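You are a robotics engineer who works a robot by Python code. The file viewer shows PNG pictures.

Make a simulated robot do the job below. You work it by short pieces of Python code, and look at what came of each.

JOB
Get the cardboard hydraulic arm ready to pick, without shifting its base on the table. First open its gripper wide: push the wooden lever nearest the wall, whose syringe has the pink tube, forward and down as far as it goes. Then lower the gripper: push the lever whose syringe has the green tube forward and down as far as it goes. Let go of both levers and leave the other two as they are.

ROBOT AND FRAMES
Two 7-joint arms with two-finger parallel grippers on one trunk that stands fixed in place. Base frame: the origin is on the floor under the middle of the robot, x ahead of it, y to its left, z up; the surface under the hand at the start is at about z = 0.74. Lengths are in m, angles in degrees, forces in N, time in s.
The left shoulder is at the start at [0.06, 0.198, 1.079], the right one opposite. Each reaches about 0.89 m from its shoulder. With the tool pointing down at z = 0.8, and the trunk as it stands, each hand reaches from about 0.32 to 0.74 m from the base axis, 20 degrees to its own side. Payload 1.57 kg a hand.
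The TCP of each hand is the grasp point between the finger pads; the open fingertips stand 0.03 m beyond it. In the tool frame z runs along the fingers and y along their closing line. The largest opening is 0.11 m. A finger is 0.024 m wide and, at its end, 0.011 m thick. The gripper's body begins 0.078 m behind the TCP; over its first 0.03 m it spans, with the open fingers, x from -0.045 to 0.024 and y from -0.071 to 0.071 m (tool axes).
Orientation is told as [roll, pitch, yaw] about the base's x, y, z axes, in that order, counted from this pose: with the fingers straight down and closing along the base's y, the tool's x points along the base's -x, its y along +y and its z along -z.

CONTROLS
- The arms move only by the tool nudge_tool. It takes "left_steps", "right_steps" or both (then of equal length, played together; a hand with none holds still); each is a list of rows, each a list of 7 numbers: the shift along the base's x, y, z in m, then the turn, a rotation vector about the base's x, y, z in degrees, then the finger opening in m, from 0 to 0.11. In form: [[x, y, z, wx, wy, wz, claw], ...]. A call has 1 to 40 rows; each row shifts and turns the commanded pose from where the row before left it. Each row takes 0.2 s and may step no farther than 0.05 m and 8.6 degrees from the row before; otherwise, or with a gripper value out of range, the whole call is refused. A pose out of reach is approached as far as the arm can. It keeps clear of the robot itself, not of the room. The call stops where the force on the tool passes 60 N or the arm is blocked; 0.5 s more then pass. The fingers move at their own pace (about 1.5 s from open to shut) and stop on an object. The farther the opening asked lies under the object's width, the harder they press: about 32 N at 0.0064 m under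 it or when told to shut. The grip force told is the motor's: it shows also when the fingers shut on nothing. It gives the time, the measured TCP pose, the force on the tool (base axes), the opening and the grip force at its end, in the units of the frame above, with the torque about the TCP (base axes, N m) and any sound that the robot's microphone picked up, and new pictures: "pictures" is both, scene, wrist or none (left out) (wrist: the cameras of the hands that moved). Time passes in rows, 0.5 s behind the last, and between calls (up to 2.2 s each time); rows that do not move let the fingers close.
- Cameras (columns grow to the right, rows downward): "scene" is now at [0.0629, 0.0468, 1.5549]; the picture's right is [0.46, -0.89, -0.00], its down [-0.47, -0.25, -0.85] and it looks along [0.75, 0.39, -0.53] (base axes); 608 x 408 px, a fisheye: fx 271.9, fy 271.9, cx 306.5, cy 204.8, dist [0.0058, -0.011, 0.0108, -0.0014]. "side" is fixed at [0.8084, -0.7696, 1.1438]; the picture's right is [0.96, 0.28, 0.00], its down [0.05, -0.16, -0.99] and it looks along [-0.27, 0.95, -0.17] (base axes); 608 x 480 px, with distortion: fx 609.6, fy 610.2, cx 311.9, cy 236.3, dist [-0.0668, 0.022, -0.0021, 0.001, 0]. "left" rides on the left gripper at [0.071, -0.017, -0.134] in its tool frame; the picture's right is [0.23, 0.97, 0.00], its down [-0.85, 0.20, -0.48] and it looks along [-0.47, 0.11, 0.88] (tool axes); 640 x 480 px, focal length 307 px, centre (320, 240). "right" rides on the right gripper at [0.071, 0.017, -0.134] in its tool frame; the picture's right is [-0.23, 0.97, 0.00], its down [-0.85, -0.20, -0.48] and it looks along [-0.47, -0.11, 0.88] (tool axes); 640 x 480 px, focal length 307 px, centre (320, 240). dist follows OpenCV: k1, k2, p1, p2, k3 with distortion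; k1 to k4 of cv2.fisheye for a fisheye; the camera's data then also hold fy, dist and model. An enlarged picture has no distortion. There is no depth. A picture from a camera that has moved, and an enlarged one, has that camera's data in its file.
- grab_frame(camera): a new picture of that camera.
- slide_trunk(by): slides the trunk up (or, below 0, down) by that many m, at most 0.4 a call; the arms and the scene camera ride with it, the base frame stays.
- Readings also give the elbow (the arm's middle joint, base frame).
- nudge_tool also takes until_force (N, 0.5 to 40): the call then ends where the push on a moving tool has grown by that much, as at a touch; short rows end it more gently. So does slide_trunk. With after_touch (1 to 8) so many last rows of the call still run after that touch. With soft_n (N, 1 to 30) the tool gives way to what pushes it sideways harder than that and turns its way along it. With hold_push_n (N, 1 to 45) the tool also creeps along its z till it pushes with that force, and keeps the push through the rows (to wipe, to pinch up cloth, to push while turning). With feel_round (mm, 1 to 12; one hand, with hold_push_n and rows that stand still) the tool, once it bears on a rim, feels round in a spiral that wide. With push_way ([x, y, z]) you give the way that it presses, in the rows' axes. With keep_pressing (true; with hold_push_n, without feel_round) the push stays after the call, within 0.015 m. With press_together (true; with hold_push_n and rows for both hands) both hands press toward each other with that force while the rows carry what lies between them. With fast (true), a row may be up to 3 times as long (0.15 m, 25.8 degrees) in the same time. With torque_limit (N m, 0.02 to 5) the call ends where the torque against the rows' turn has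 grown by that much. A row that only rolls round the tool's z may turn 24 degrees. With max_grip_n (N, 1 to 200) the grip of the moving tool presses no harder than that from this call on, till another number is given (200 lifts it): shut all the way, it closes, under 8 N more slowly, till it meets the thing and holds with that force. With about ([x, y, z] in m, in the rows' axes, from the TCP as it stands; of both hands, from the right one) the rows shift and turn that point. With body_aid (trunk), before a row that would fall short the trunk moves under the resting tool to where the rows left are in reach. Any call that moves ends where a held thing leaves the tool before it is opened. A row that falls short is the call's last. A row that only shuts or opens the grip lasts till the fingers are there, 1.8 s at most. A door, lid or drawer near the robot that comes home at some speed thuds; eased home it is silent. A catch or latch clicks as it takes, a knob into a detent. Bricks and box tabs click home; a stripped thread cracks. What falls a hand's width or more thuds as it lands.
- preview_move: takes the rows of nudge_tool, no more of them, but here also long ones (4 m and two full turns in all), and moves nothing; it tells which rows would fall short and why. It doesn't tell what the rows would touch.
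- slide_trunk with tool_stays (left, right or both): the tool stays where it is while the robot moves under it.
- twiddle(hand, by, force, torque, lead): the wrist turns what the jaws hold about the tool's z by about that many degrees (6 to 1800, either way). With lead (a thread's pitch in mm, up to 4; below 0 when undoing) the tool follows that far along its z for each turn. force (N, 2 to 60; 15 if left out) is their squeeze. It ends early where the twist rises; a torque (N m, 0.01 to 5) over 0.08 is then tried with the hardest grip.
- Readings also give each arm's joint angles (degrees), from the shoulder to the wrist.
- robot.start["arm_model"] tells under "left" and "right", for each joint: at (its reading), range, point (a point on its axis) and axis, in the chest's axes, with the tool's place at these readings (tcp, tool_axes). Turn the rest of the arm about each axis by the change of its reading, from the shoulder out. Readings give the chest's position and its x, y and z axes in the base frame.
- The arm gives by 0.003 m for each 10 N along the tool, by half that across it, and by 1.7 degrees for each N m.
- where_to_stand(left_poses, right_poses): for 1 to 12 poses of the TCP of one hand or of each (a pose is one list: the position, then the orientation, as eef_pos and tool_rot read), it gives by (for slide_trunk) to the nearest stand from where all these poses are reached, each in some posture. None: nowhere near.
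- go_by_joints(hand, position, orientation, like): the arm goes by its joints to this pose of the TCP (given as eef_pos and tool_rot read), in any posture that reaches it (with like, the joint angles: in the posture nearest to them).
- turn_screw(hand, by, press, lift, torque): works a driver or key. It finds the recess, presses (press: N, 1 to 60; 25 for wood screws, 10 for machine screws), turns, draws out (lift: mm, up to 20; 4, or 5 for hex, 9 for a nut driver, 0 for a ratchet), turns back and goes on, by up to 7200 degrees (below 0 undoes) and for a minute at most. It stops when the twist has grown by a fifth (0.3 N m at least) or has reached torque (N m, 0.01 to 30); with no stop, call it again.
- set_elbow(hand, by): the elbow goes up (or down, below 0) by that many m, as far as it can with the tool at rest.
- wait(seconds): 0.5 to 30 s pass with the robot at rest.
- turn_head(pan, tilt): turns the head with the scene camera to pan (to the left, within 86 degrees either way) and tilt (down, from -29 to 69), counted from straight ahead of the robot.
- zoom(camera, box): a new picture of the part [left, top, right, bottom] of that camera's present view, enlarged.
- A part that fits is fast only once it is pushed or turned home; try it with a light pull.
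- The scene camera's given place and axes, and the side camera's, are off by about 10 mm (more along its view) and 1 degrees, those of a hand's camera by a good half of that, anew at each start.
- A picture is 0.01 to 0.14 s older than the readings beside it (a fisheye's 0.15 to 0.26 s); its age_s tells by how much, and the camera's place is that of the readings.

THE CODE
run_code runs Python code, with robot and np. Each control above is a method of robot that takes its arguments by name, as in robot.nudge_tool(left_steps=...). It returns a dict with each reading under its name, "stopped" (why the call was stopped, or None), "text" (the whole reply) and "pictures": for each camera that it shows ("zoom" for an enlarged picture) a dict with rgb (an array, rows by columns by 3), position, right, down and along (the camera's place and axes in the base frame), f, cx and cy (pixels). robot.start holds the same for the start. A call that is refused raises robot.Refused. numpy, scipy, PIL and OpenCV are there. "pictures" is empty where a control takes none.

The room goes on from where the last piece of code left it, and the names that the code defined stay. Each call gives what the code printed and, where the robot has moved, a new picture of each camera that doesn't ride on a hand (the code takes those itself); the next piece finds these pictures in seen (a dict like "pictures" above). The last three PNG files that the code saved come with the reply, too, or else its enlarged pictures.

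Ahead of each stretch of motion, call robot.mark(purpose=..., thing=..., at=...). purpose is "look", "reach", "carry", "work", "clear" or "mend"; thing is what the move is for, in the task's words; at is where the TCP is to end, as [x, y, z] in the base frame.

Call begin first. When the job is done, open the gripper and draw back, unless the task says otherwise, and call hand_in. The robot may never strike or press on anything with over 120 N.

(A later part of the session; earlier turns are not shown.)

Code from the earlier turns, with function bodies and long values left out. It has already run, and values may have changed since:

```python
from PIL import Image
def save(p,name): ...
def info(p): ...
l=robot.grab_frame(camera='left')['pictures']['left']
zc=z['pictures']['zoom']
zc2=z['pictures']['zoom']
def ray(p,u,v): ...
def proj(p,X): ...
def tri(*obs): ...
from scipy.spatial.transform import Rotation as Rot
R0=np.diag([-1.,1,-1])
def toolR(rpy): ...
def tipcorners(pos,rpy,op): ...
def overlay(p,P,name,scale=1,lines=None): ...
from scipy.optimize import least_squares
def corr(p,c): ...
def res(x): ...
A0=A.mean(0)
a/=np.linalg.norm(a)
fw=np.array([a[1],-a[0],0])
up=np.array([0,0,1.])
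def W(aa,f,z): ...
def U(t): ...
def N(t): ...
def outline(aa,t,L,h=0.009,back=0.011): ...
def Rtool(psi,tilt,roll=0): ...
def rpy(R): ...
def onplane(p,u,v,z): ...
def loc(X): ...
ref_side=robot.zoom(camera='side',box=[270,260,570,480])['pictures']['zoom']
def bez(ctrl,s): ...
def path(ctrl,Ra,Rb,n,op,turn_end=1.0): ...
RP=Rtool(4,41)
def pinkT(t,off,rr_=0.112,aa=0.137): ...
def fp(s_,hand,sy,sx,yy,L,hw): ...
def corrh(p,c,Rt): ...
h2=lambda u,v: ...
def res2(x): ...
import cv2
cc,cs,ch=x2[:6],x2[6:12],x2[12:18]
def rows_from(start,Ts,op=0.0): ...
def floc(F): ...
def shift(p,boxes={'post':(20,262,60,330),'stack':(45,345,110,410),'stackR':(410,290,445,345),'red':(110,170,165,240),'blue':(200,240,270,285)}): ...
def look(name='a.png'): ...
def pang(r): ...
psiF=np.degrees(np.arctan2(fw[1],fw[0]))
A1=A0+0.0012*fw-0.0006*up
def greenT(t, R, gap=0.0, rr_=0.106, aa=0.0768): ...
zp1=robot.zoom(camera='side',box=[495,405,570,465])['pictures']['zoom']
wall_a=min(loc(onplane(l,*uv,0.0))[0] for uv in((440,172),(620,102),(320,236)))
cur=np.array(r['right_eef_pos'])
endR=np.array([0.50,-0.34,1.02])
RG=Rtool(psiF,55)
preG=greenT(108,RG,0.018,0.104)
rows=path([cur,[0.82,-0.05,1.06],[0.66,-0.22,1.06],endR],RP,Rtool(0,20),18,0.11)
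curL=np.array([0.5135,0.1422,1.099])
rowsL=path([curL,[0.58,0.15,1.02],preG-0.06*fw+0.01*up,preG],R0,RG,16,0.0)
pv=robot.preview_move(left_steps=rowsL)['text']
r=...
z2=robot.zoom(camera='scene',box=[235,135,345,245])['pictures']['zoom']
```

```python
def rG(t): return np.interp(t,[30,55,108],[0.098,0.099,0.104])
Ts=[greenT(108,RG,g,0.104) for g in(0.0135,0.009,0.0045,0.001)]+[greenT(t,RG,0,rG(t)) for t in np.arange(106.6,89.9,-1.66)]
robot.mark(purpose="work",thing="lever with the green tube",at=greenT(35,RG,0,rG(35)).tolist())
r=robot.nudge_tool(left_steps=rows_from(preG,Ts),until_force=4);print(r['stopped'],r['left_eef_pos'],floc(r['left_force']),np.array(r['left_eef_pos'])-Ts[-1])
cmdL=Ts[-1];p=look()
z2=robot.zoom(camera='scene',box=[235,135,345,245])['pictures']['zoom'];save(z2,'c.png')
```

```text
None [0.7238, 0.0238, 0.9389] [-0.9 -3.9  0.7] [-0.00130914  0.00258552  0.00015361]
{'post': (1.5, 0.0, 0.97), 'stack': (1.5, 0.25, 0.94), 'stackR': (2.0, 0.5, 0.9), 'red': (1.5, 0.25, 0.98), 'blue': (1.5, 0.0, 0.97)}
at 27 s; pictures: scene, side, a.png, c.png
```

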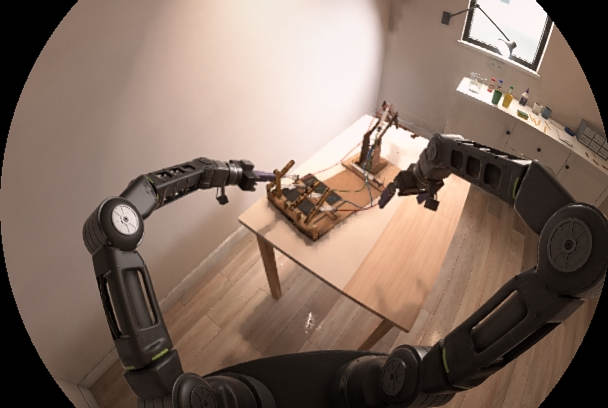

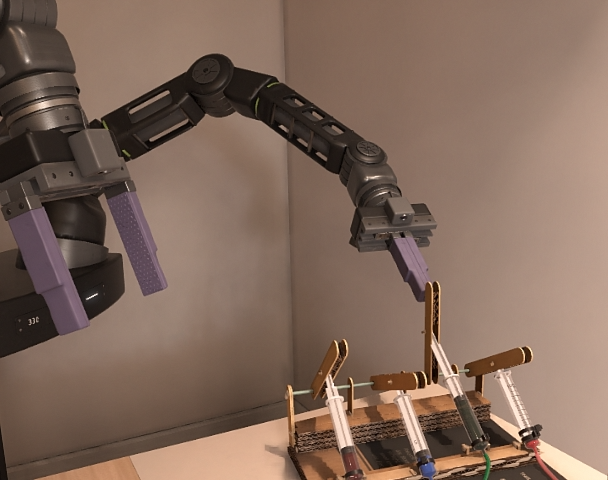

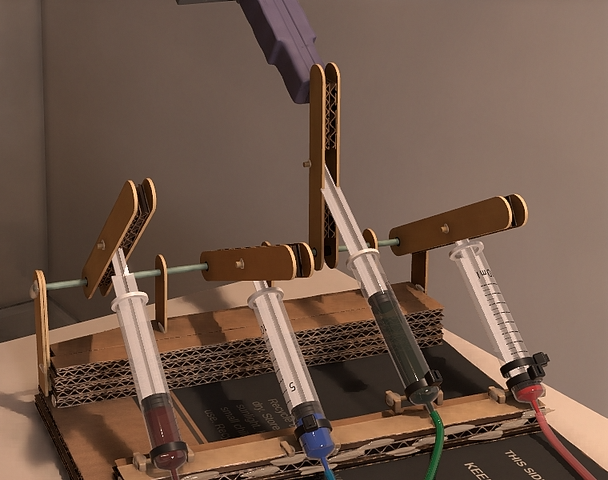

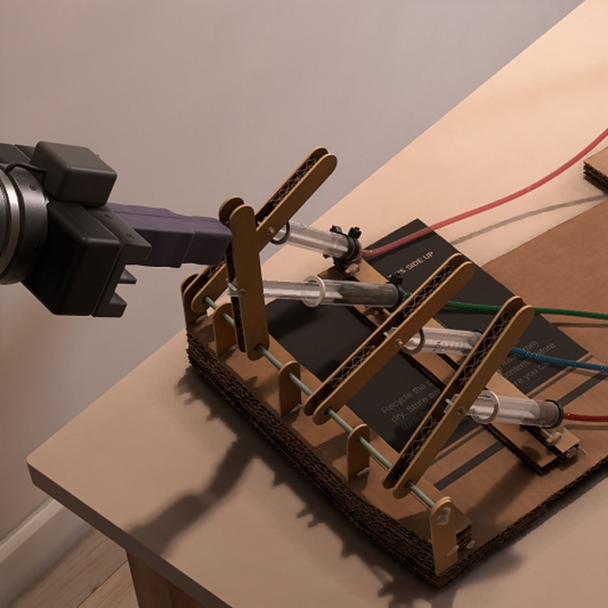

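```python
zb=robot.zoom(camera='scene',box=[255,145,365,250])['pictures']['zoom'];print(info(zb))
def match(p0,p1,box,m=12):
    g0=cv2.cvtColor(p0['rgb'],cv2.COLOR_RGB2GRAY);g1=cv2.cvtColor(p1['rgb'],cv2.COLOR_RGB2GRAY);l_,t,r_,b=box
    T=cv2.resize(g0[t:b,l_:r_],None,fx=4,fy=4,interpolation=cv2.INTER_CUBIC);S=cv2.resize(g1[t-m:b+m,l_-m:r_+m],None,fx=4,fy=4,interpolation=cv2.INTER_CUBIC)
    _,v,_,lc=cv2.minMaxLoc(cv2.matchTemplate(S,T,cv2.TM_CCOEFF_NORMED));return (lc[0]/4-m,lc[1]/4-m,round(v,2))
SB={'post':(310,455,365,545),'text':(270,175,330,230),'bar':(420,380,475,440),'armbase':(470,95,530,150),'table':(13,470,110,590)}
for k,b in SB.items():print(k,match(zc,zb,b))
zb2=robot.zoom(camera='scene',box=[290,150,395,245])['pictures']['zoom']
q=corr(zb2,cc)
grid=[[W(aa,f,0.75-A0[2]) for f in(0,0.4)] for aa in(-0.1,-0.05,0,0.05,0.1)]+[[W(aa,f,0.75-A0[2]) for aa in(-0.1,0.1)] for f in np.arange(0,0.41,0.05)]
overlay(q,[],'a.png',2,grid);overlay(q,[],'b.png',2)
save(robot.grab_frame(camera='right')['pictures']['right'],'c.png')
```

```text
{'position': [0.0607, -0.0125, 1.5282], 'right': [-0.1389, -0.9903, 0.0001], 'down': [-0.7374, 0.1033, -0.6675], 'along': [0.661, -0.0928, -0.7446], 'f': 1457.9, 'cx': 284.1, 'cy': 345.3, 'age_s': 0.236}
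post (-2.25, -3.0, 0.99)
text (-2.0, -2.75, 0.99)
bar (-2.25, -2.75, 0.99)
armbase (-7.5, -6.75, 0.86)
table (-1.5, -0.75, 0.89)
at 27 s; pictures: a.png, b.png, c.png
```

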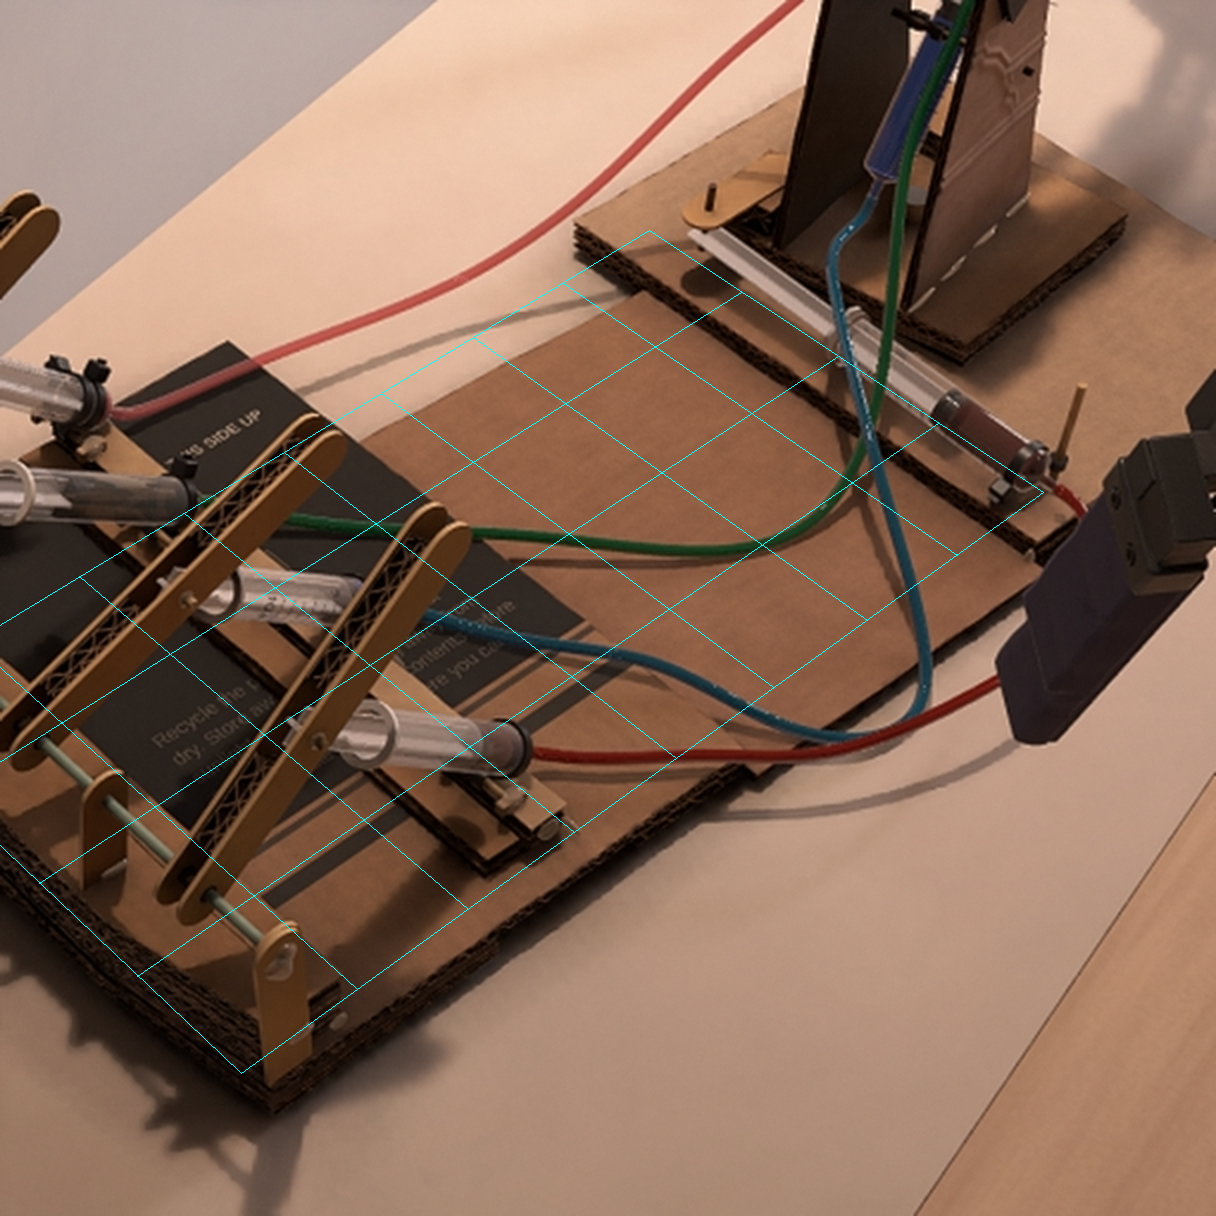

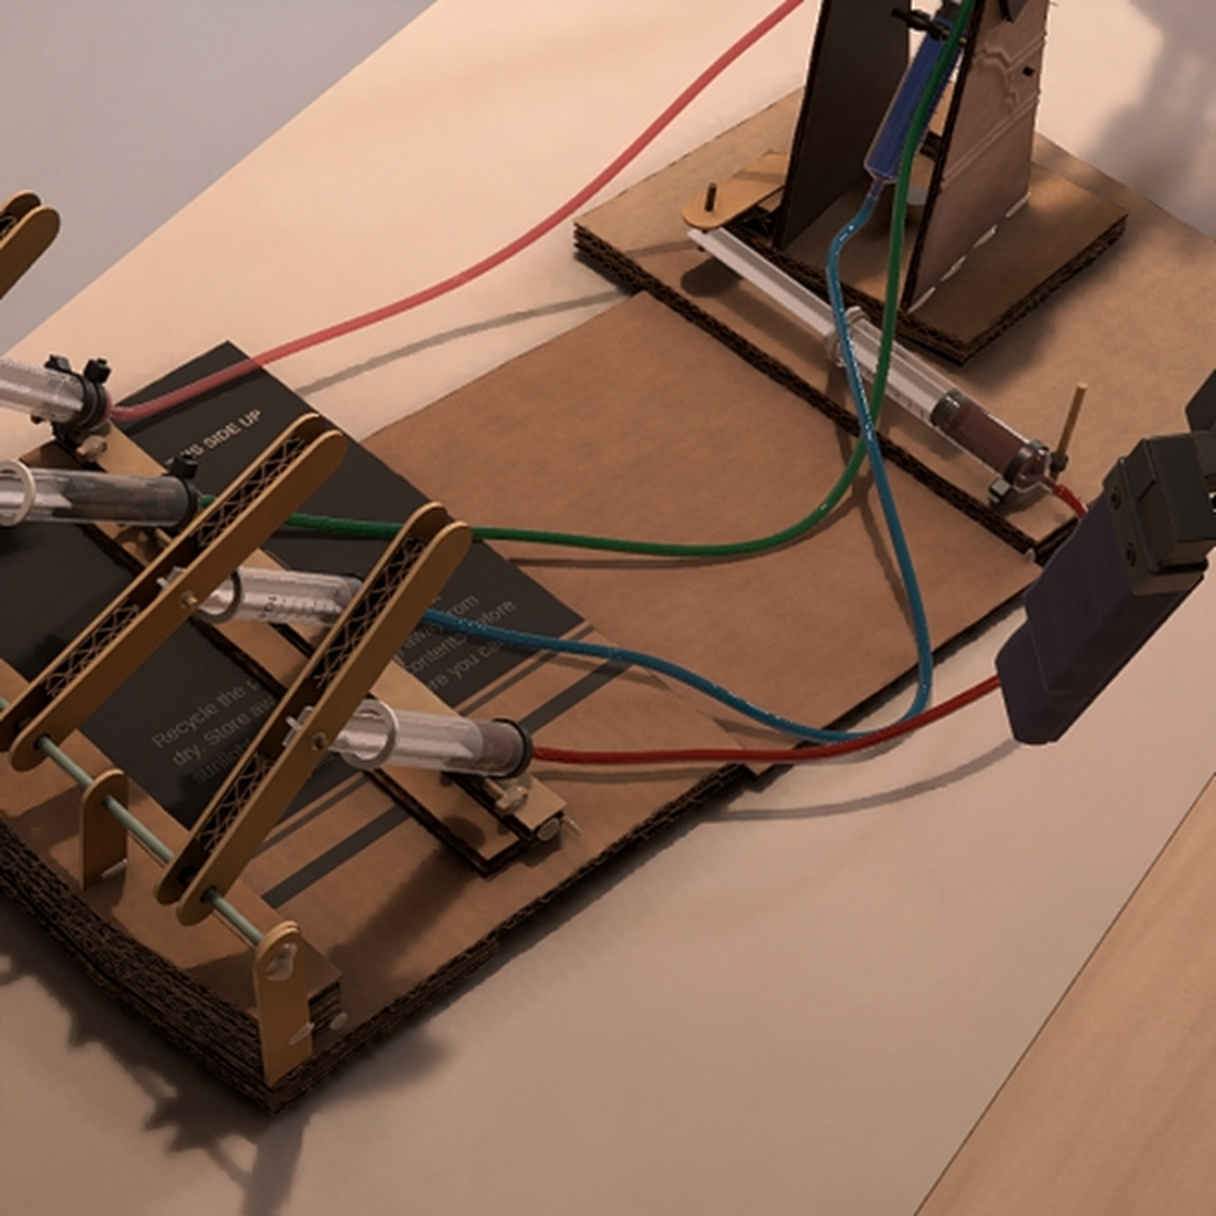

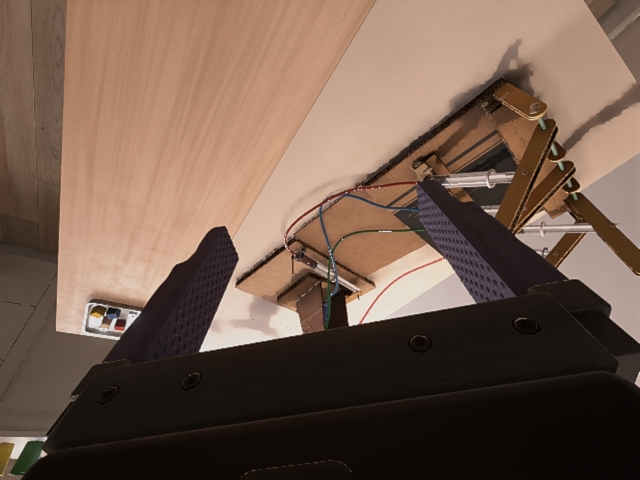

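```python
def sbs(p0,p1,box,name,k=3):
    l_,t,r_,b=box;im=np.hstack([p0['rgb'][t:b,l_:r_],p1['rgb'][t:b,l_:r_]]);Image.fromarray(im).resize((im.shape[1]*k,im.shape[0]*k),Image.LANCZOS).save(name)
sbs(zc,zb,(408,0,608,300),'a.png')
zb3=robot.zoom(camera='scene',box=[235,85,455,255])['pictures']['zoom']
sbs(zc2,zb3,(0,140,420,520),'b.png',2)
for k,b in {'armbase':(262,295,300,330),'tower':(312,230,335,300),'post':(195,450,230,500),'table':(13,420,60,470),'tablefar':(310,175,345,200)}.items():print(k,match(zc2,zb3,b))
rh=robot.grab_frame(camera='right')['pictures']['right']
rhc=corrh(rh,ch,toolR(r['right_tool_rot']))
for nm,uv1,uv2 in(('corner',h2(745,762),(357,187)),('plate far',h2(646,292),(365,279))):
    X,e=tri((q,*uv1),(rhc,*uv2));print(nm,loc(X),e)
curR=np.array(r['right_eef_pos']);RcR=Rtool(0,20)
for aa,f in((-0.05,0.265),(-0.10,0.075)):
  for psi,tilt in((-10,25),(-10,30),(-10,40),(10,30),(10,40),(33,40)):
    R=Rtool(psi,tilt);T=W(aa,f,0.745-A0[2])-R@np.array([0.011,0,0.027])
    rows=[[*(T+[0,0,0.08]-curR),*Rot.from_matrix(R@RcR.T).as_rotvec(degrees=True),0],[0,0,-0.09,0,0,0,0]]
    print(aa,f,psi,tilt,np.round(T,3),robot.preview_move(right_steps=np.array(rows).tolist())['text'])
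```

```text
armbase (-3.25, -3.0, 0.89)
tower (-1.0, -1.0, 0.96)
post (-1.0, -1.25, 0.99)
table (-1.0, -0.5, 1.0)
tablefar (-1.25, -1.0, 1.0)
corner [-0.1067  0.2329  0.7257] [[0.2, 3.1], [0.2, 1.3]]
plate far [0.0722 0.3678 0.7539] [[0.2, -0.4], [0.0, -0.2]]
-0.05 0.265 -10 25 [ 0.781 -0.3    0.774] every row is in reach
-0.05 0.265 -10 30 [ 0.778 -0.3    0.774] every row is in reach
-0.05 0.265 -10 40 [ 0.774 -0.299  0.773] every row is in reach
-0.05 0.265 10 30 [ 0.778 -0.301  0.774] every row is in reach
-0.05 0.265 10 40 [ 0.774 -0.302  0.773] every row is in reach
-0.05 0.265 33 40 [ 0.775 -0.305  0.773] every row is in reach
-0.1 0.075 -10 25 [ 0.636 -0.168  0.774] every row is in reach
-0.1 0.075 -10 30 [ 0.633 -0.168  0.774] every row is in reach
-0.1 0.075 -10 40 [ 0.628 -0.167  0.773] every row is in reach
-0.1 0.075 10 30 [ 0.633 -0.169  0.774] every row is in reach
-0.1 0.075 10 40 [ 0.628 -0.17   0.773] every row is in reach
-0.1 0.075 33 40 [ 0.63  -0.173  0.773] every row is in reach
at 27 s; pictures: scene, side, a.png, b.png
```

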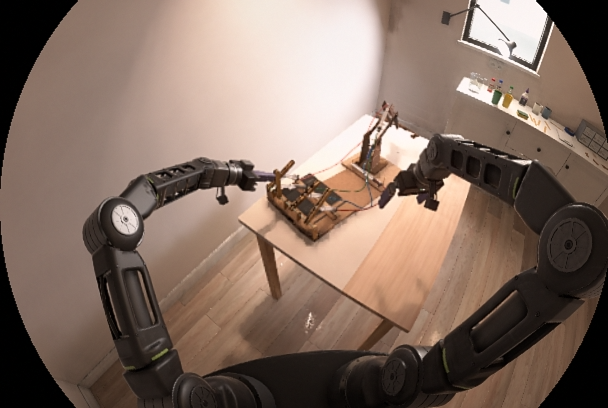

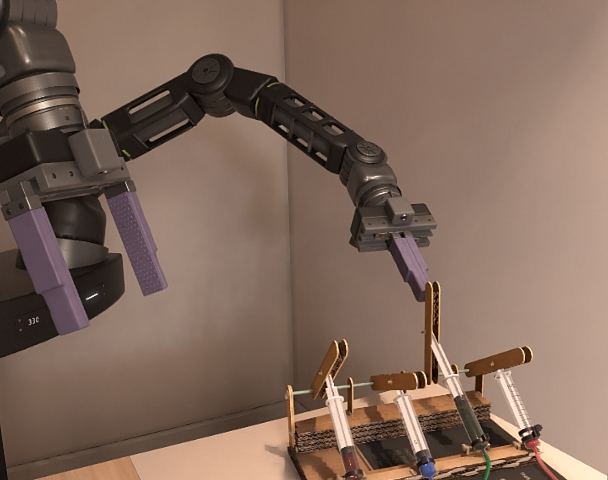

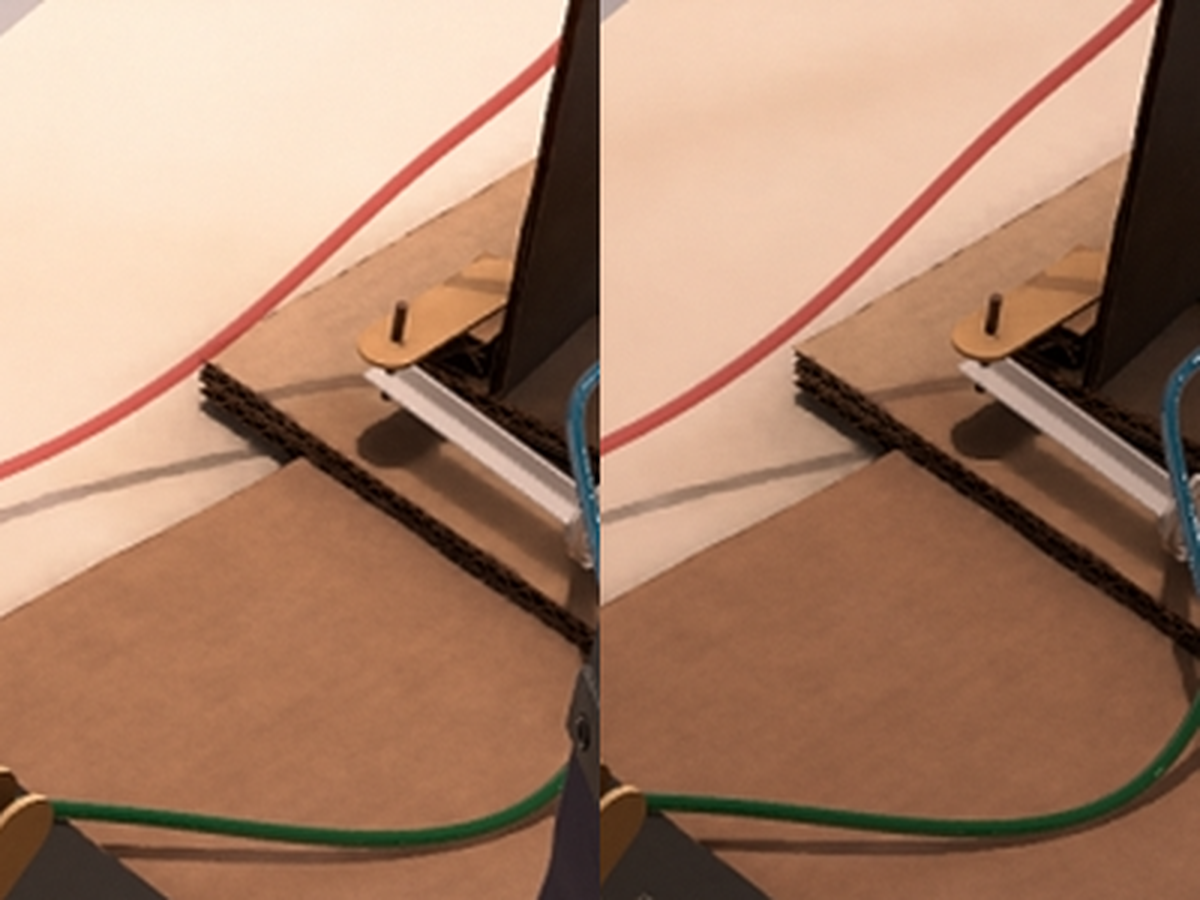

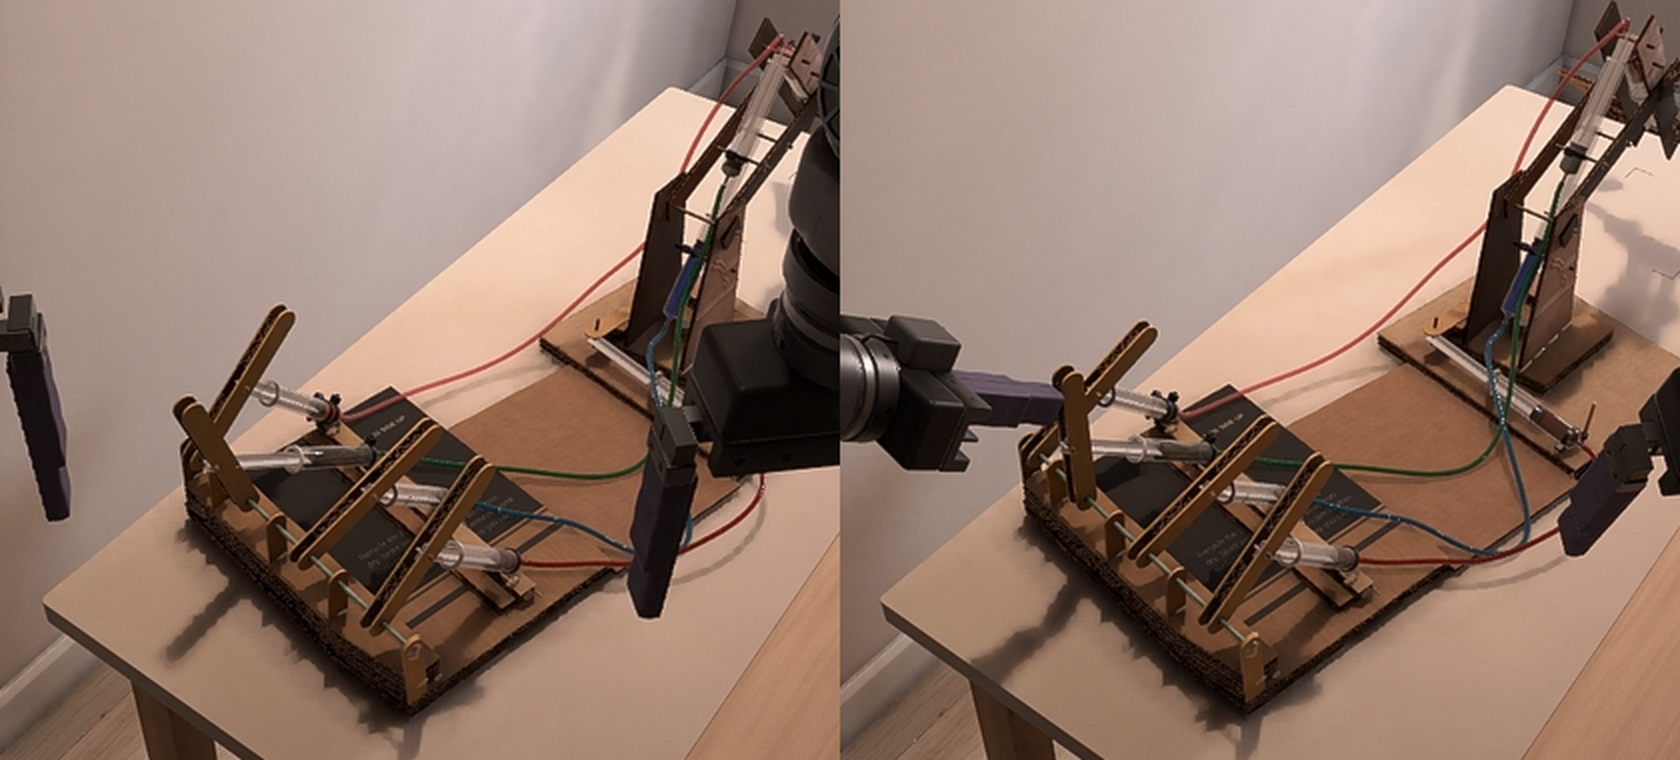

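```python
def dense(pl,n=200):
    pl=np.array(pl,float);L=np.r_[0,np.cumsum(np.linalg.norm(np.diff(pl,axis=0),axis=1))];t=np.linspace(0,L[-1],n)
    return np.stack([np.interp(t,L,pl[:,i]) for i in range(pl.shape[1])],1)
tubes={'blue':([(530,640),(640,660),(720,695),(800,730),(860,738),(915,715),(927,670),(915,600),(885,500),(860,400),(838,300)],[(415,210),(385,207),(365,200),(345,195),(328,199),(321,212),(324,230),(330,255),(333,280),(331,310)]),
'green':([(470,535),(600,545),(720,550),(790,535),(830,500),(870,430),(890,330)],[(420,230),(385,231),(355,232),(340,240),(333,255),(330,280),(329,320)]),
'red':([(560,755),(700,757),(820,750),(900,725),(990,685)],[(415,183),(380,185),(350,190),(325,202),(300,216),(287,232),(287,247)])}
TB={}
for k,(s1,s2_) in tubes.items():
    D=dense(s2_);TB[k]=[]
    for uv in s1:
        best=min(((np.abs(e).sum(),X) for X,e in(tri((q,*h2(*uv)),(rhc,*d)) for d in D) if 0.72<X[2]<0.95),key=lambda t:t[0])
        TB[k].append(best[1]);print(k,uv,loc(best[1]),round(best[0],1))
zr=robot.zoom(camera='right',box=[270,140,450,320])['pictures']['zoom']
overlay(corrh(zr,ch,toolR(r['right_tool_rot'])),[W(-0.045,0.255,0.745-A0[2]),W(0.04,0.29,0.745-A0[2])],'a.png',2)
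```

```text
blue (530, 640) [-0.0469  0.1784  0.781 ] 0.7
blue (640, 660) [-0.0878  0.1862  0.7996] 0.1
blue (720, 695) [-0.1016  0.2157  0.7724] 0.2
blue (800, 730) [-0.1245  0.2331  0.7613] 0.2
blue (860, 738) [-0.1532  0.2233  0.7895] 0.1
blue (915, 715) [-0.1958  0.1761  0.8724] 0.2
blue (927, 670) [-0.1308  0.2951  0.7528] 0.2
blue (915, 600) [-0.1099  0.3113  0.7603] 0.5
blue (885, 500) [-0.0731  0.337   0.7667] 0.6
blue (860, 400) [-0.0346  0.3671  0.7711] 0.4
blue (838, 300) [0.0082 0.4041 0.7706] 0.7
green (470, 535) [0.0382 0.2394 0.7274] 0.0
green (600, 545) [0.0053 0.2763 0.7228] 0.3
green (720, 550) [-0.0257  0.3095  0.7217] 0.9
green (790, 535) [-0.0487  0.3186  0.742 ] 0.3
green (830, 500) [-0.0536  0.332   0.7552] 0.3
green (870, 430) [-0.0532  0.3485  0.7805] 0.8
green (890, 330) [-0.0359  0.3739  0.8023] 0.0
red (560, 755) [-0.0883  0.151   0.7773] 2.0
red (700, 757) [-0.1538  0.1338  0.8484] 0.1
red (820, 750) [-0.1197  0.257   0.7288] 0.1
red (900, 725) [-0.1365  0.2768  0.7419] 0.0
red (990, 685) [-0.1454  0.3149  0.743 ] 0.3
at 27 s; pictures: a.png
```

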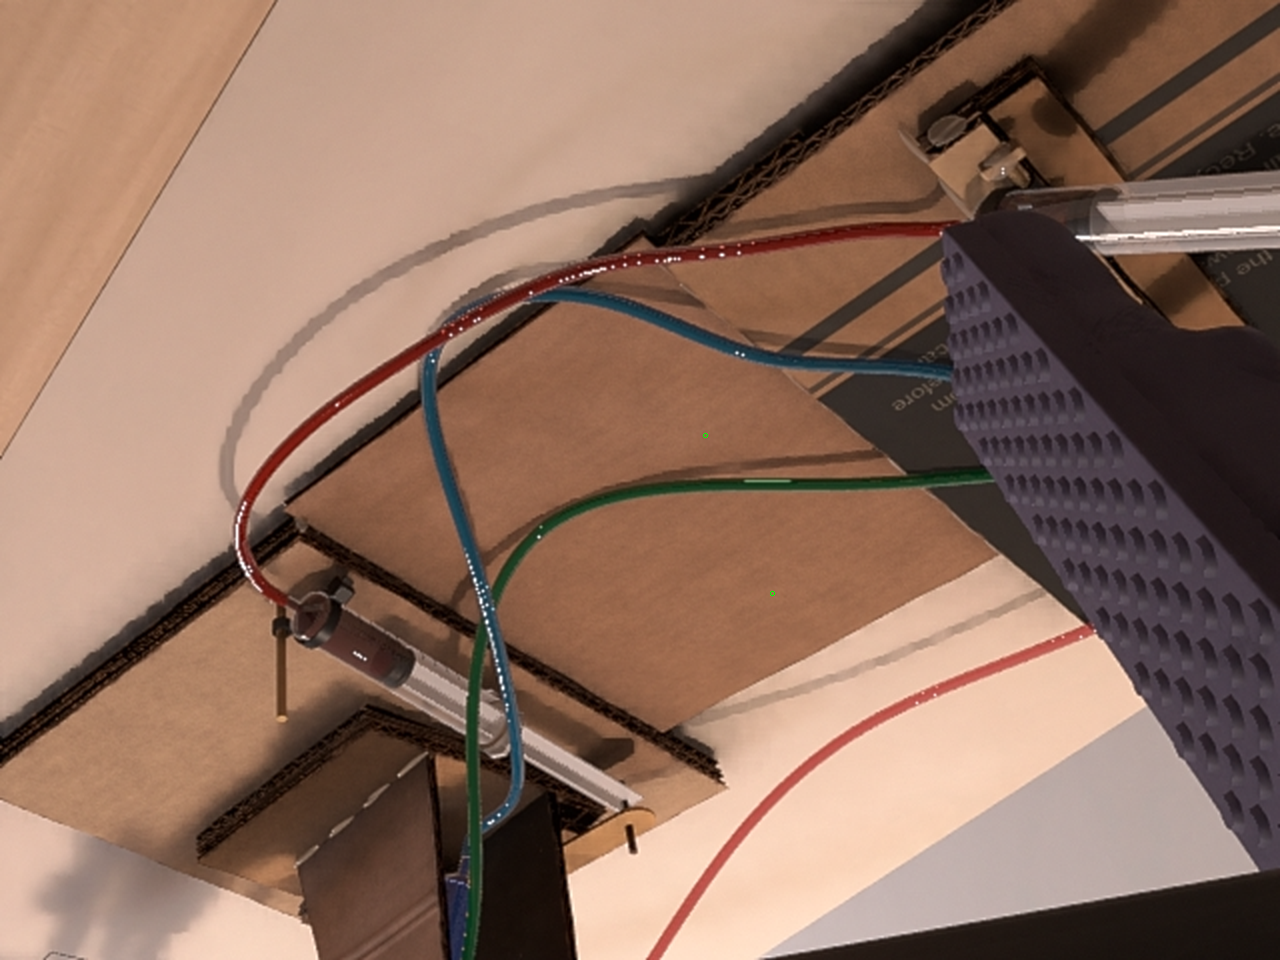

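```python
RH=Rtool(10,27);edge=RH@np.array([0.011,0,0.027])
hold=W(-0.06,0.265,0.742-A0[2])-edge;preH=hold+[0,0,0.016]
rows=path([curR,[0.66,-0.34,1.0],preH+[-0.01,-0.005,0.13],preH],RcR,RH,17,0.0)
pv=robot.preview_move(right_steps=rows+[[0,0,-0.03,0,0,0,0]])['text'];print(pv,hold,np.linalg.norm(np.array(rows)[:,:3],axis=1).max())
if 'every row' in pv:
    robot.mark(purpose="reach",thing="base of the cardboard hydraulic arm",at=hold.tolist())
    r=robot.nudge_tool(right_steps=rows);print(r['stopped'],r['right_eef_pos'],r['right_force'])
    if not r['stopped']:
        robot.mark(purpose="work",thing="base of the cardboard hydraulic arm",at=hold.tolist())
        r=robot.nudge_tool(right_steps=[[0,0,0,0,0,0,0.0]]*8,hold_push_n=14,push_way=[0,0,-1],keep_pressing=True,pictures='wrist');print(r['text'])
        save(r['pictures']['right'],'b.png')
p=look()
```

```text
every row is in reach [ 0.77150204 -0.30642608  0.77105107] 0.036138360002293764
None [0.7736, -0.3049, 0.7875] [-0.1, 0.4, -0.3]
t: 32.9
left_eef_pos: [0.7228, 0.0225, 0.9392]
left_tool_rot: [-0.3, -55.1, -56.7]
left_force: [-1.0, 2.3, 0.4]
left_mean force: [-0.92, 1.88, 0.6]
left_torque: [-0.02, -0.03, -0.02]
left_opening: 0.0001
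left_grasp_force: 24.6
left_joint angles: [7.4, 51.8, 13.1, 75.3, 36.3, 30.4, -91.9]
left_elbow: [0.324, 0.2795, 1.2256]
right_eef_pos: [0.7724, -0.3065, 0.7804]
right_tool_rot: [0.2, -27.1, 9.7]
right_force: [-5.6, 0.8, 15.2]
right_mean force: [-4.49, 0.47, 11.06]
right_still pressing with: 14
right_torque: [0.02, 0.13, 0.01]
right_opening: 0.0
right_grasp_force: 23.3
right_joint angles: [17.1, 69.9, 8.2, 44.9, -22.3, 37.1, -16.3]
right_elbow: [0.3489, -0.3, 1.1199]
right joints allow a turn about the tool's z of: [210.0, -170.0]
trunk travel left (down, up): [-0.527, 0.063]
chest position: [0.0007, 0.0003, 1.0792]
chest axes: [[1.0, 0.0, -0.0009], [0.0, 1.0, -0.0004], [0.0009, 0.0004, 1.0]]
head pan, tilt: [-8.0, 48.0]
{'post': (0.75, -11.0, 0.21), 'stack': (1.5, 0.25, 0.72), 'stackR': (2.0, 0.5, 0.9), 'red': (-15.0, 2.75, 0.16), 'blue': (1.5, 0.0, 0.73)}
at 33 s; pictures: scene, side, b.png, a.png
```

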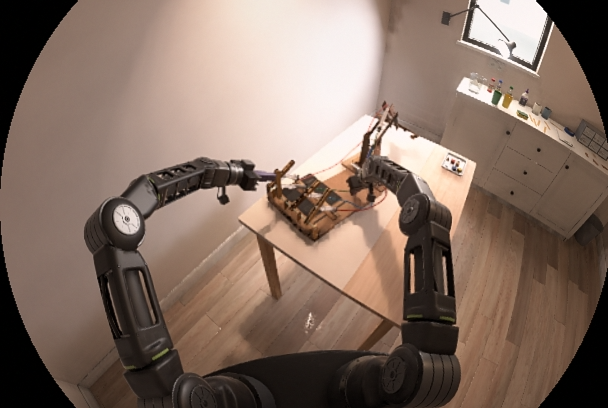

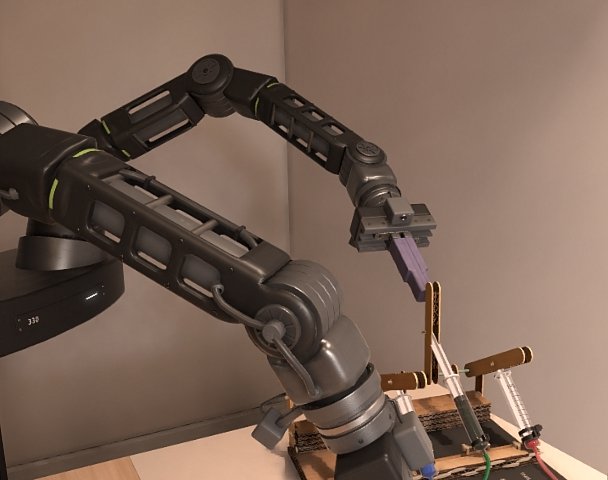

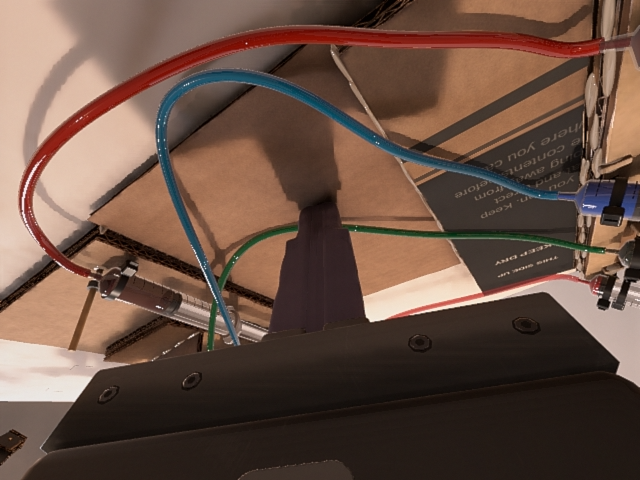

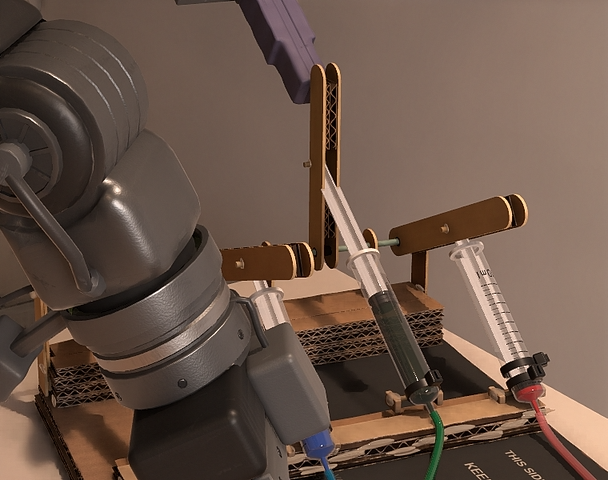

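```python
A1=A1+0.001*fw+0.0005*a
Ts=[greenT(t,RG,0,rG(t)) for t in np.arange(88.8,62,-1.2)]
robot.mark(purpose="work",thing="lever with the green tube",at=greenT(35,RG,0,rG(35)).tolist())
r=robot.nudge_tool(left_steps=rows_from(cmdL,Ts),until_force=7);print(r['stopped'],r['left_eef_pos'],floc(r['left_force']),floc(r['right_force']),np.array(r['left_eef_pos'])-Ts[-1],r.get('right_still pressing with'))
cmdL=Ts[-1];p=look()
zb3=robot.zoom(camera='scene',box=[235,85,455,255])['pictures']['zoom'];save(zb3,'b.png')
zg=robot.zoom(camera='side',box=[400,270,560,460])['pictures']['zoom'];overlay(corr(zg,cs),[],'c.png',2,[outline(0.0716,t,0.126) for t in(64,)])
```

```text
None [0.7528, -0.0208, 0.9311] [ 0.5 -3.   3.5] [-0.6 -1.  12.7] [-0.00166991  0.00243374  0.00147663] 14
{'post': (5.0, 3.75, 0.14), 'stack': (5.0, 0.25, 0.63), 'stackR': (6.0, 1.25, 0.87), 'red': (-15.0, 4.0, 0.16), 'blue': (5.0, 0.0, 0.74)}
at 38 s; pictures: scene, side, a.png, b.png, c.png
```

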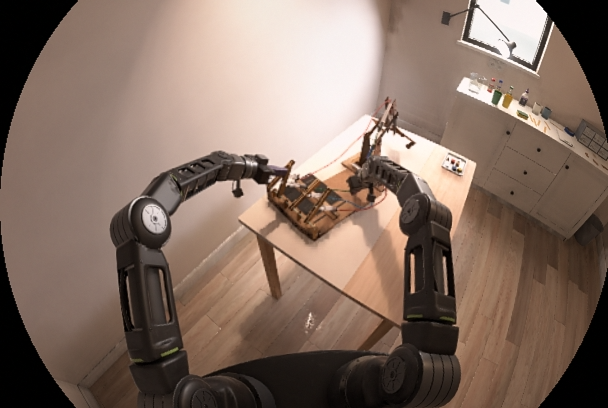

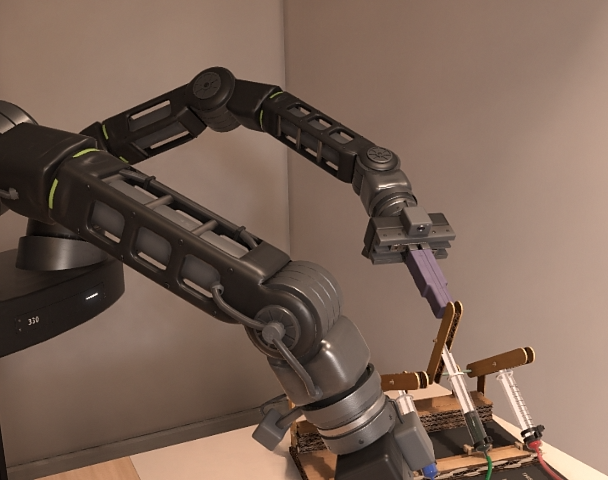

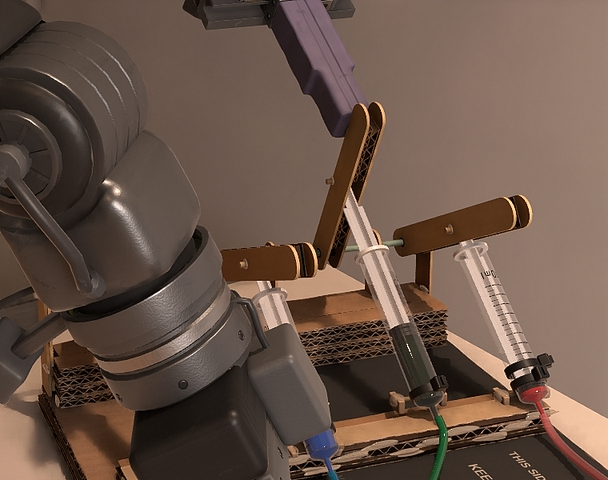

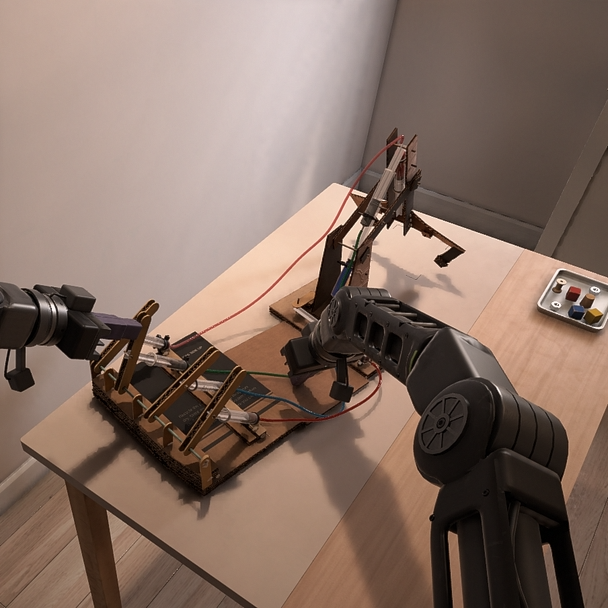

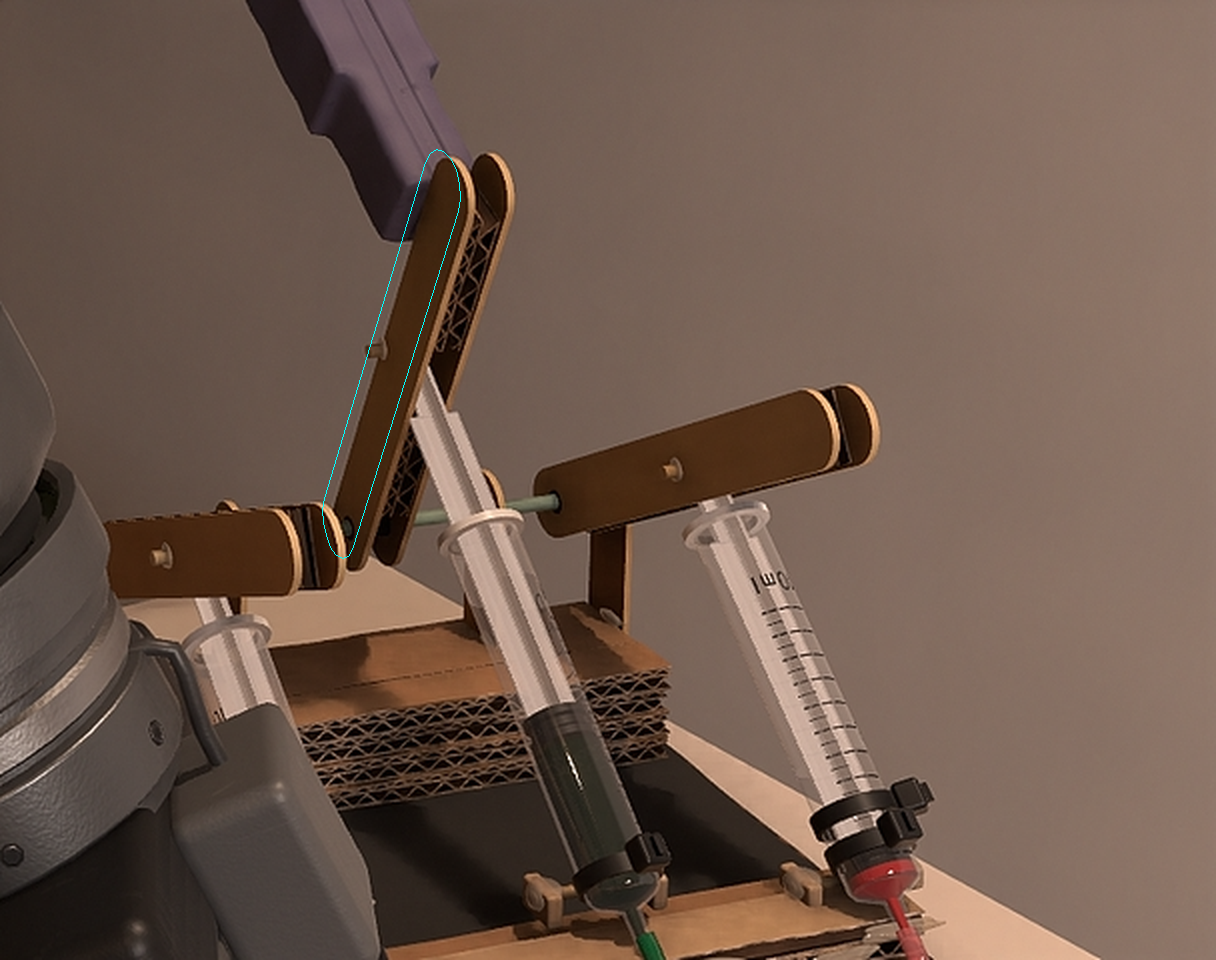

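```python
print(r['right_eef_pos'],r['right_tool_rot'],r['chest position'])
def base_motion(sideboxes):
    zb=robot.zoom(camera='scene',box=[255,145,365,250])['pictures']['zoom']
    ps=robot.zoom(camera='side',box=[270,260,570,480])['pictures']['zoom']
    zb3=robot.zoom(camera='scene',box=[235,85,455,255])['pictures']['zoom']
    tb=np.mean([match(zc2,zb3,b)[:2] for b in((13,420,60,470),(310,175,345,200))],0)*zc['f']/zc2['f']
    obs=[]
    for b,z in(((310,455,365,545),0.79),((270,175,330,230),0.755),((420,380,475,440),0.77),((522,95,560,135),0.78)):
        m=match(zc,zb,b);c=((b[0]+b[2])/2,(b[1]+b[3])/2);print('scene',b,m,tb)
        if m[2]>0.8:obs.append((corr(zc,cc),onplane(corr(zc,cc),*c,z),np.array(m[:2])-tb,0.7))
    for b,X in sideboxes:
        m=match(ref_side,ps,b,14);print('side',b,m)
        if m[2]>0.7:obs.append((corr(ref_side,cs),X,np.array(m[:2]),0.3))
    def mv(X,v): return A0+Rot.from_euler('z',v[2]).apply(X-A0)+[v[0],v[1],0]
    s=least_squares(lambda v:np.concatenate([(proj(p_,mv(X,v))-proj(p_,X)-d)/sg for p_,X,d,sg in obs]),np.zeros(3))
    print('axle mid mm',np.round(s.x[:2]*1000,1),'yaw',round(np.degrees(s.x[2]),2),'cost',round(s.cost,1))
    for nm,X in(('green axle',W(0.077,0,0)),('middle',W(0,0.28,0)),('tower',W(0,0.47,0))): d=mv(X,s.x)-X;print(nm,'a,f mm',np.round([d@a*1000,d@fw*1000],1))
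    return s.x
SBX=[((410,290,445,345),W(0.15,0.03,-0.045)),((470,380,505,410),W(0.12,0.135,-0.05)),((225,245,320,285),W(0,0.1,0.04))]
v=base_motion(SBX)
```

```text
[0.774, -0.3067, 0.7798] [0.0, -27.4, 9.7] [0.0011, 0.0001, 1.0792]
scene (310, 455, 365, 545) (-3.0, -5.5, 0.97) [-2.26628323 -1.41642702]
scene (270, 175, 330, 230) (-1.0, -4.25, 0.93) [-2.26628323 -1.41642702]
scene (420, 380, 475, 440) (-2.5, -4.5, 0.99) [-2.26628323 -1.41642702]
scene (522, 95, 560, 135) (-0.75, -3.0, 0.97) [-2.26628323 -1.41642702]
side (410, 290, 445, 345) (6.0, 1.25, 0.87)
side (470, 380, 505, 410) (6.0, 1.75, 0.98)
side (225, 245, 320, 285) (5.0, -0.25, 0.97)
axle mid mm [ 3.4 -0. ] yaw -0.34 cost 7.3
green axle a,f mm [2.8 2.3]
middle a,f mm [1.2 1.9]
tower a,f mm [0.1 1.9]
at 38 s; pictures: 086_zoom.png, 087_zoom.png, 088_zoom.png
```

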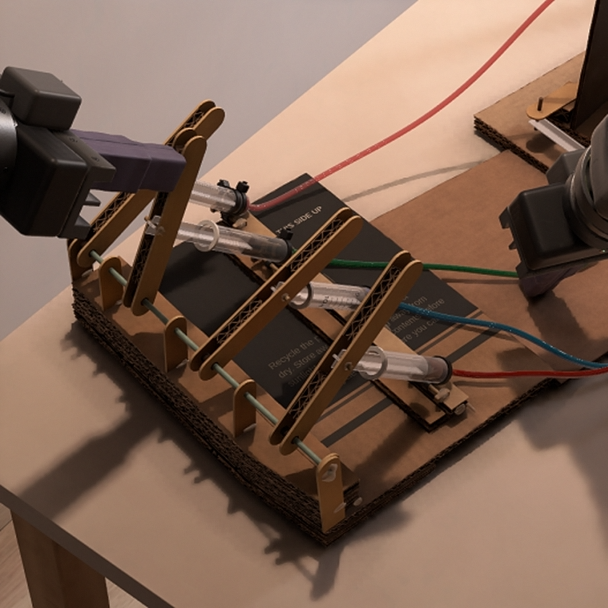

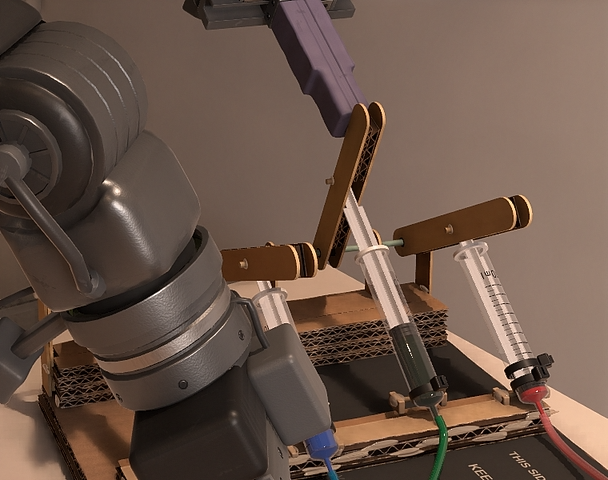

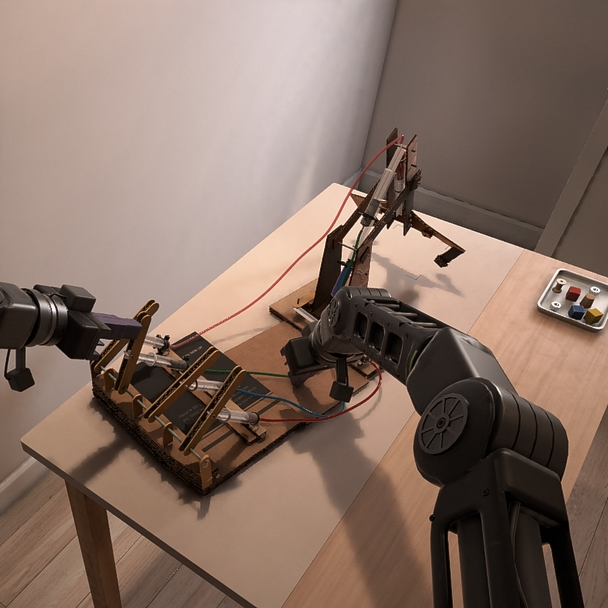

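```python
r62=rG(62.4)
def rG2(t): return np.interp(t,[20,40,62.4],[0.095,0.096,r62])
Ts=[greenT(t,RG,0,rG2(t)) for t in np.arange(61.2,36,-1.2)]
r=robot.nudge_tool(left_steps=rows_from(cmdL,Ts),until_force=6);print(r['stopped'],r['left_eef_pos'],floc(r['left_force']),floc(r['right_force']),np.array(r['left_eef_pos'])-Ts[-1],r.get('right_still pressing with'))
cmdL=Ts[-1];lastang=np.arange(61.2,36,-1.2)[-1];print(lastang);p=look()
zb3=robot.zoom(camera='scene',box=[235,85,455,255])['pictures']['zoom'];save(zb3,'b.png')
zg=robot.zoom(camera='side',box=[400,270,560,460])['pictures']['zoom'];overlay(corr(zg,cs),[],'c.png',2)
```

```text
stopped in row 5 (left hand): the force on the tool changed by as much as was asked; the commanded pose now lies on the row's line, as far along as the tool got [0.7562, -0.0254, 0.9291] [ 0.  -1.2  0.4] [-1.4 -0.6 14.2] [-0.01628092  0.0256645   0.02616723] 14
35.99999999999994
{'post': (6.25, 4.0, 0.14), 'stack': (6.25, 0.25, 0.59), 'stackR': (7.75, 1.5, 0.87), 'red': (-15.0, 5.0, 0.16), 'blue': (6.75, 0.25, 0.67)}
at 39 s; pictures: scene, side, a.png, b.png, c.png
```

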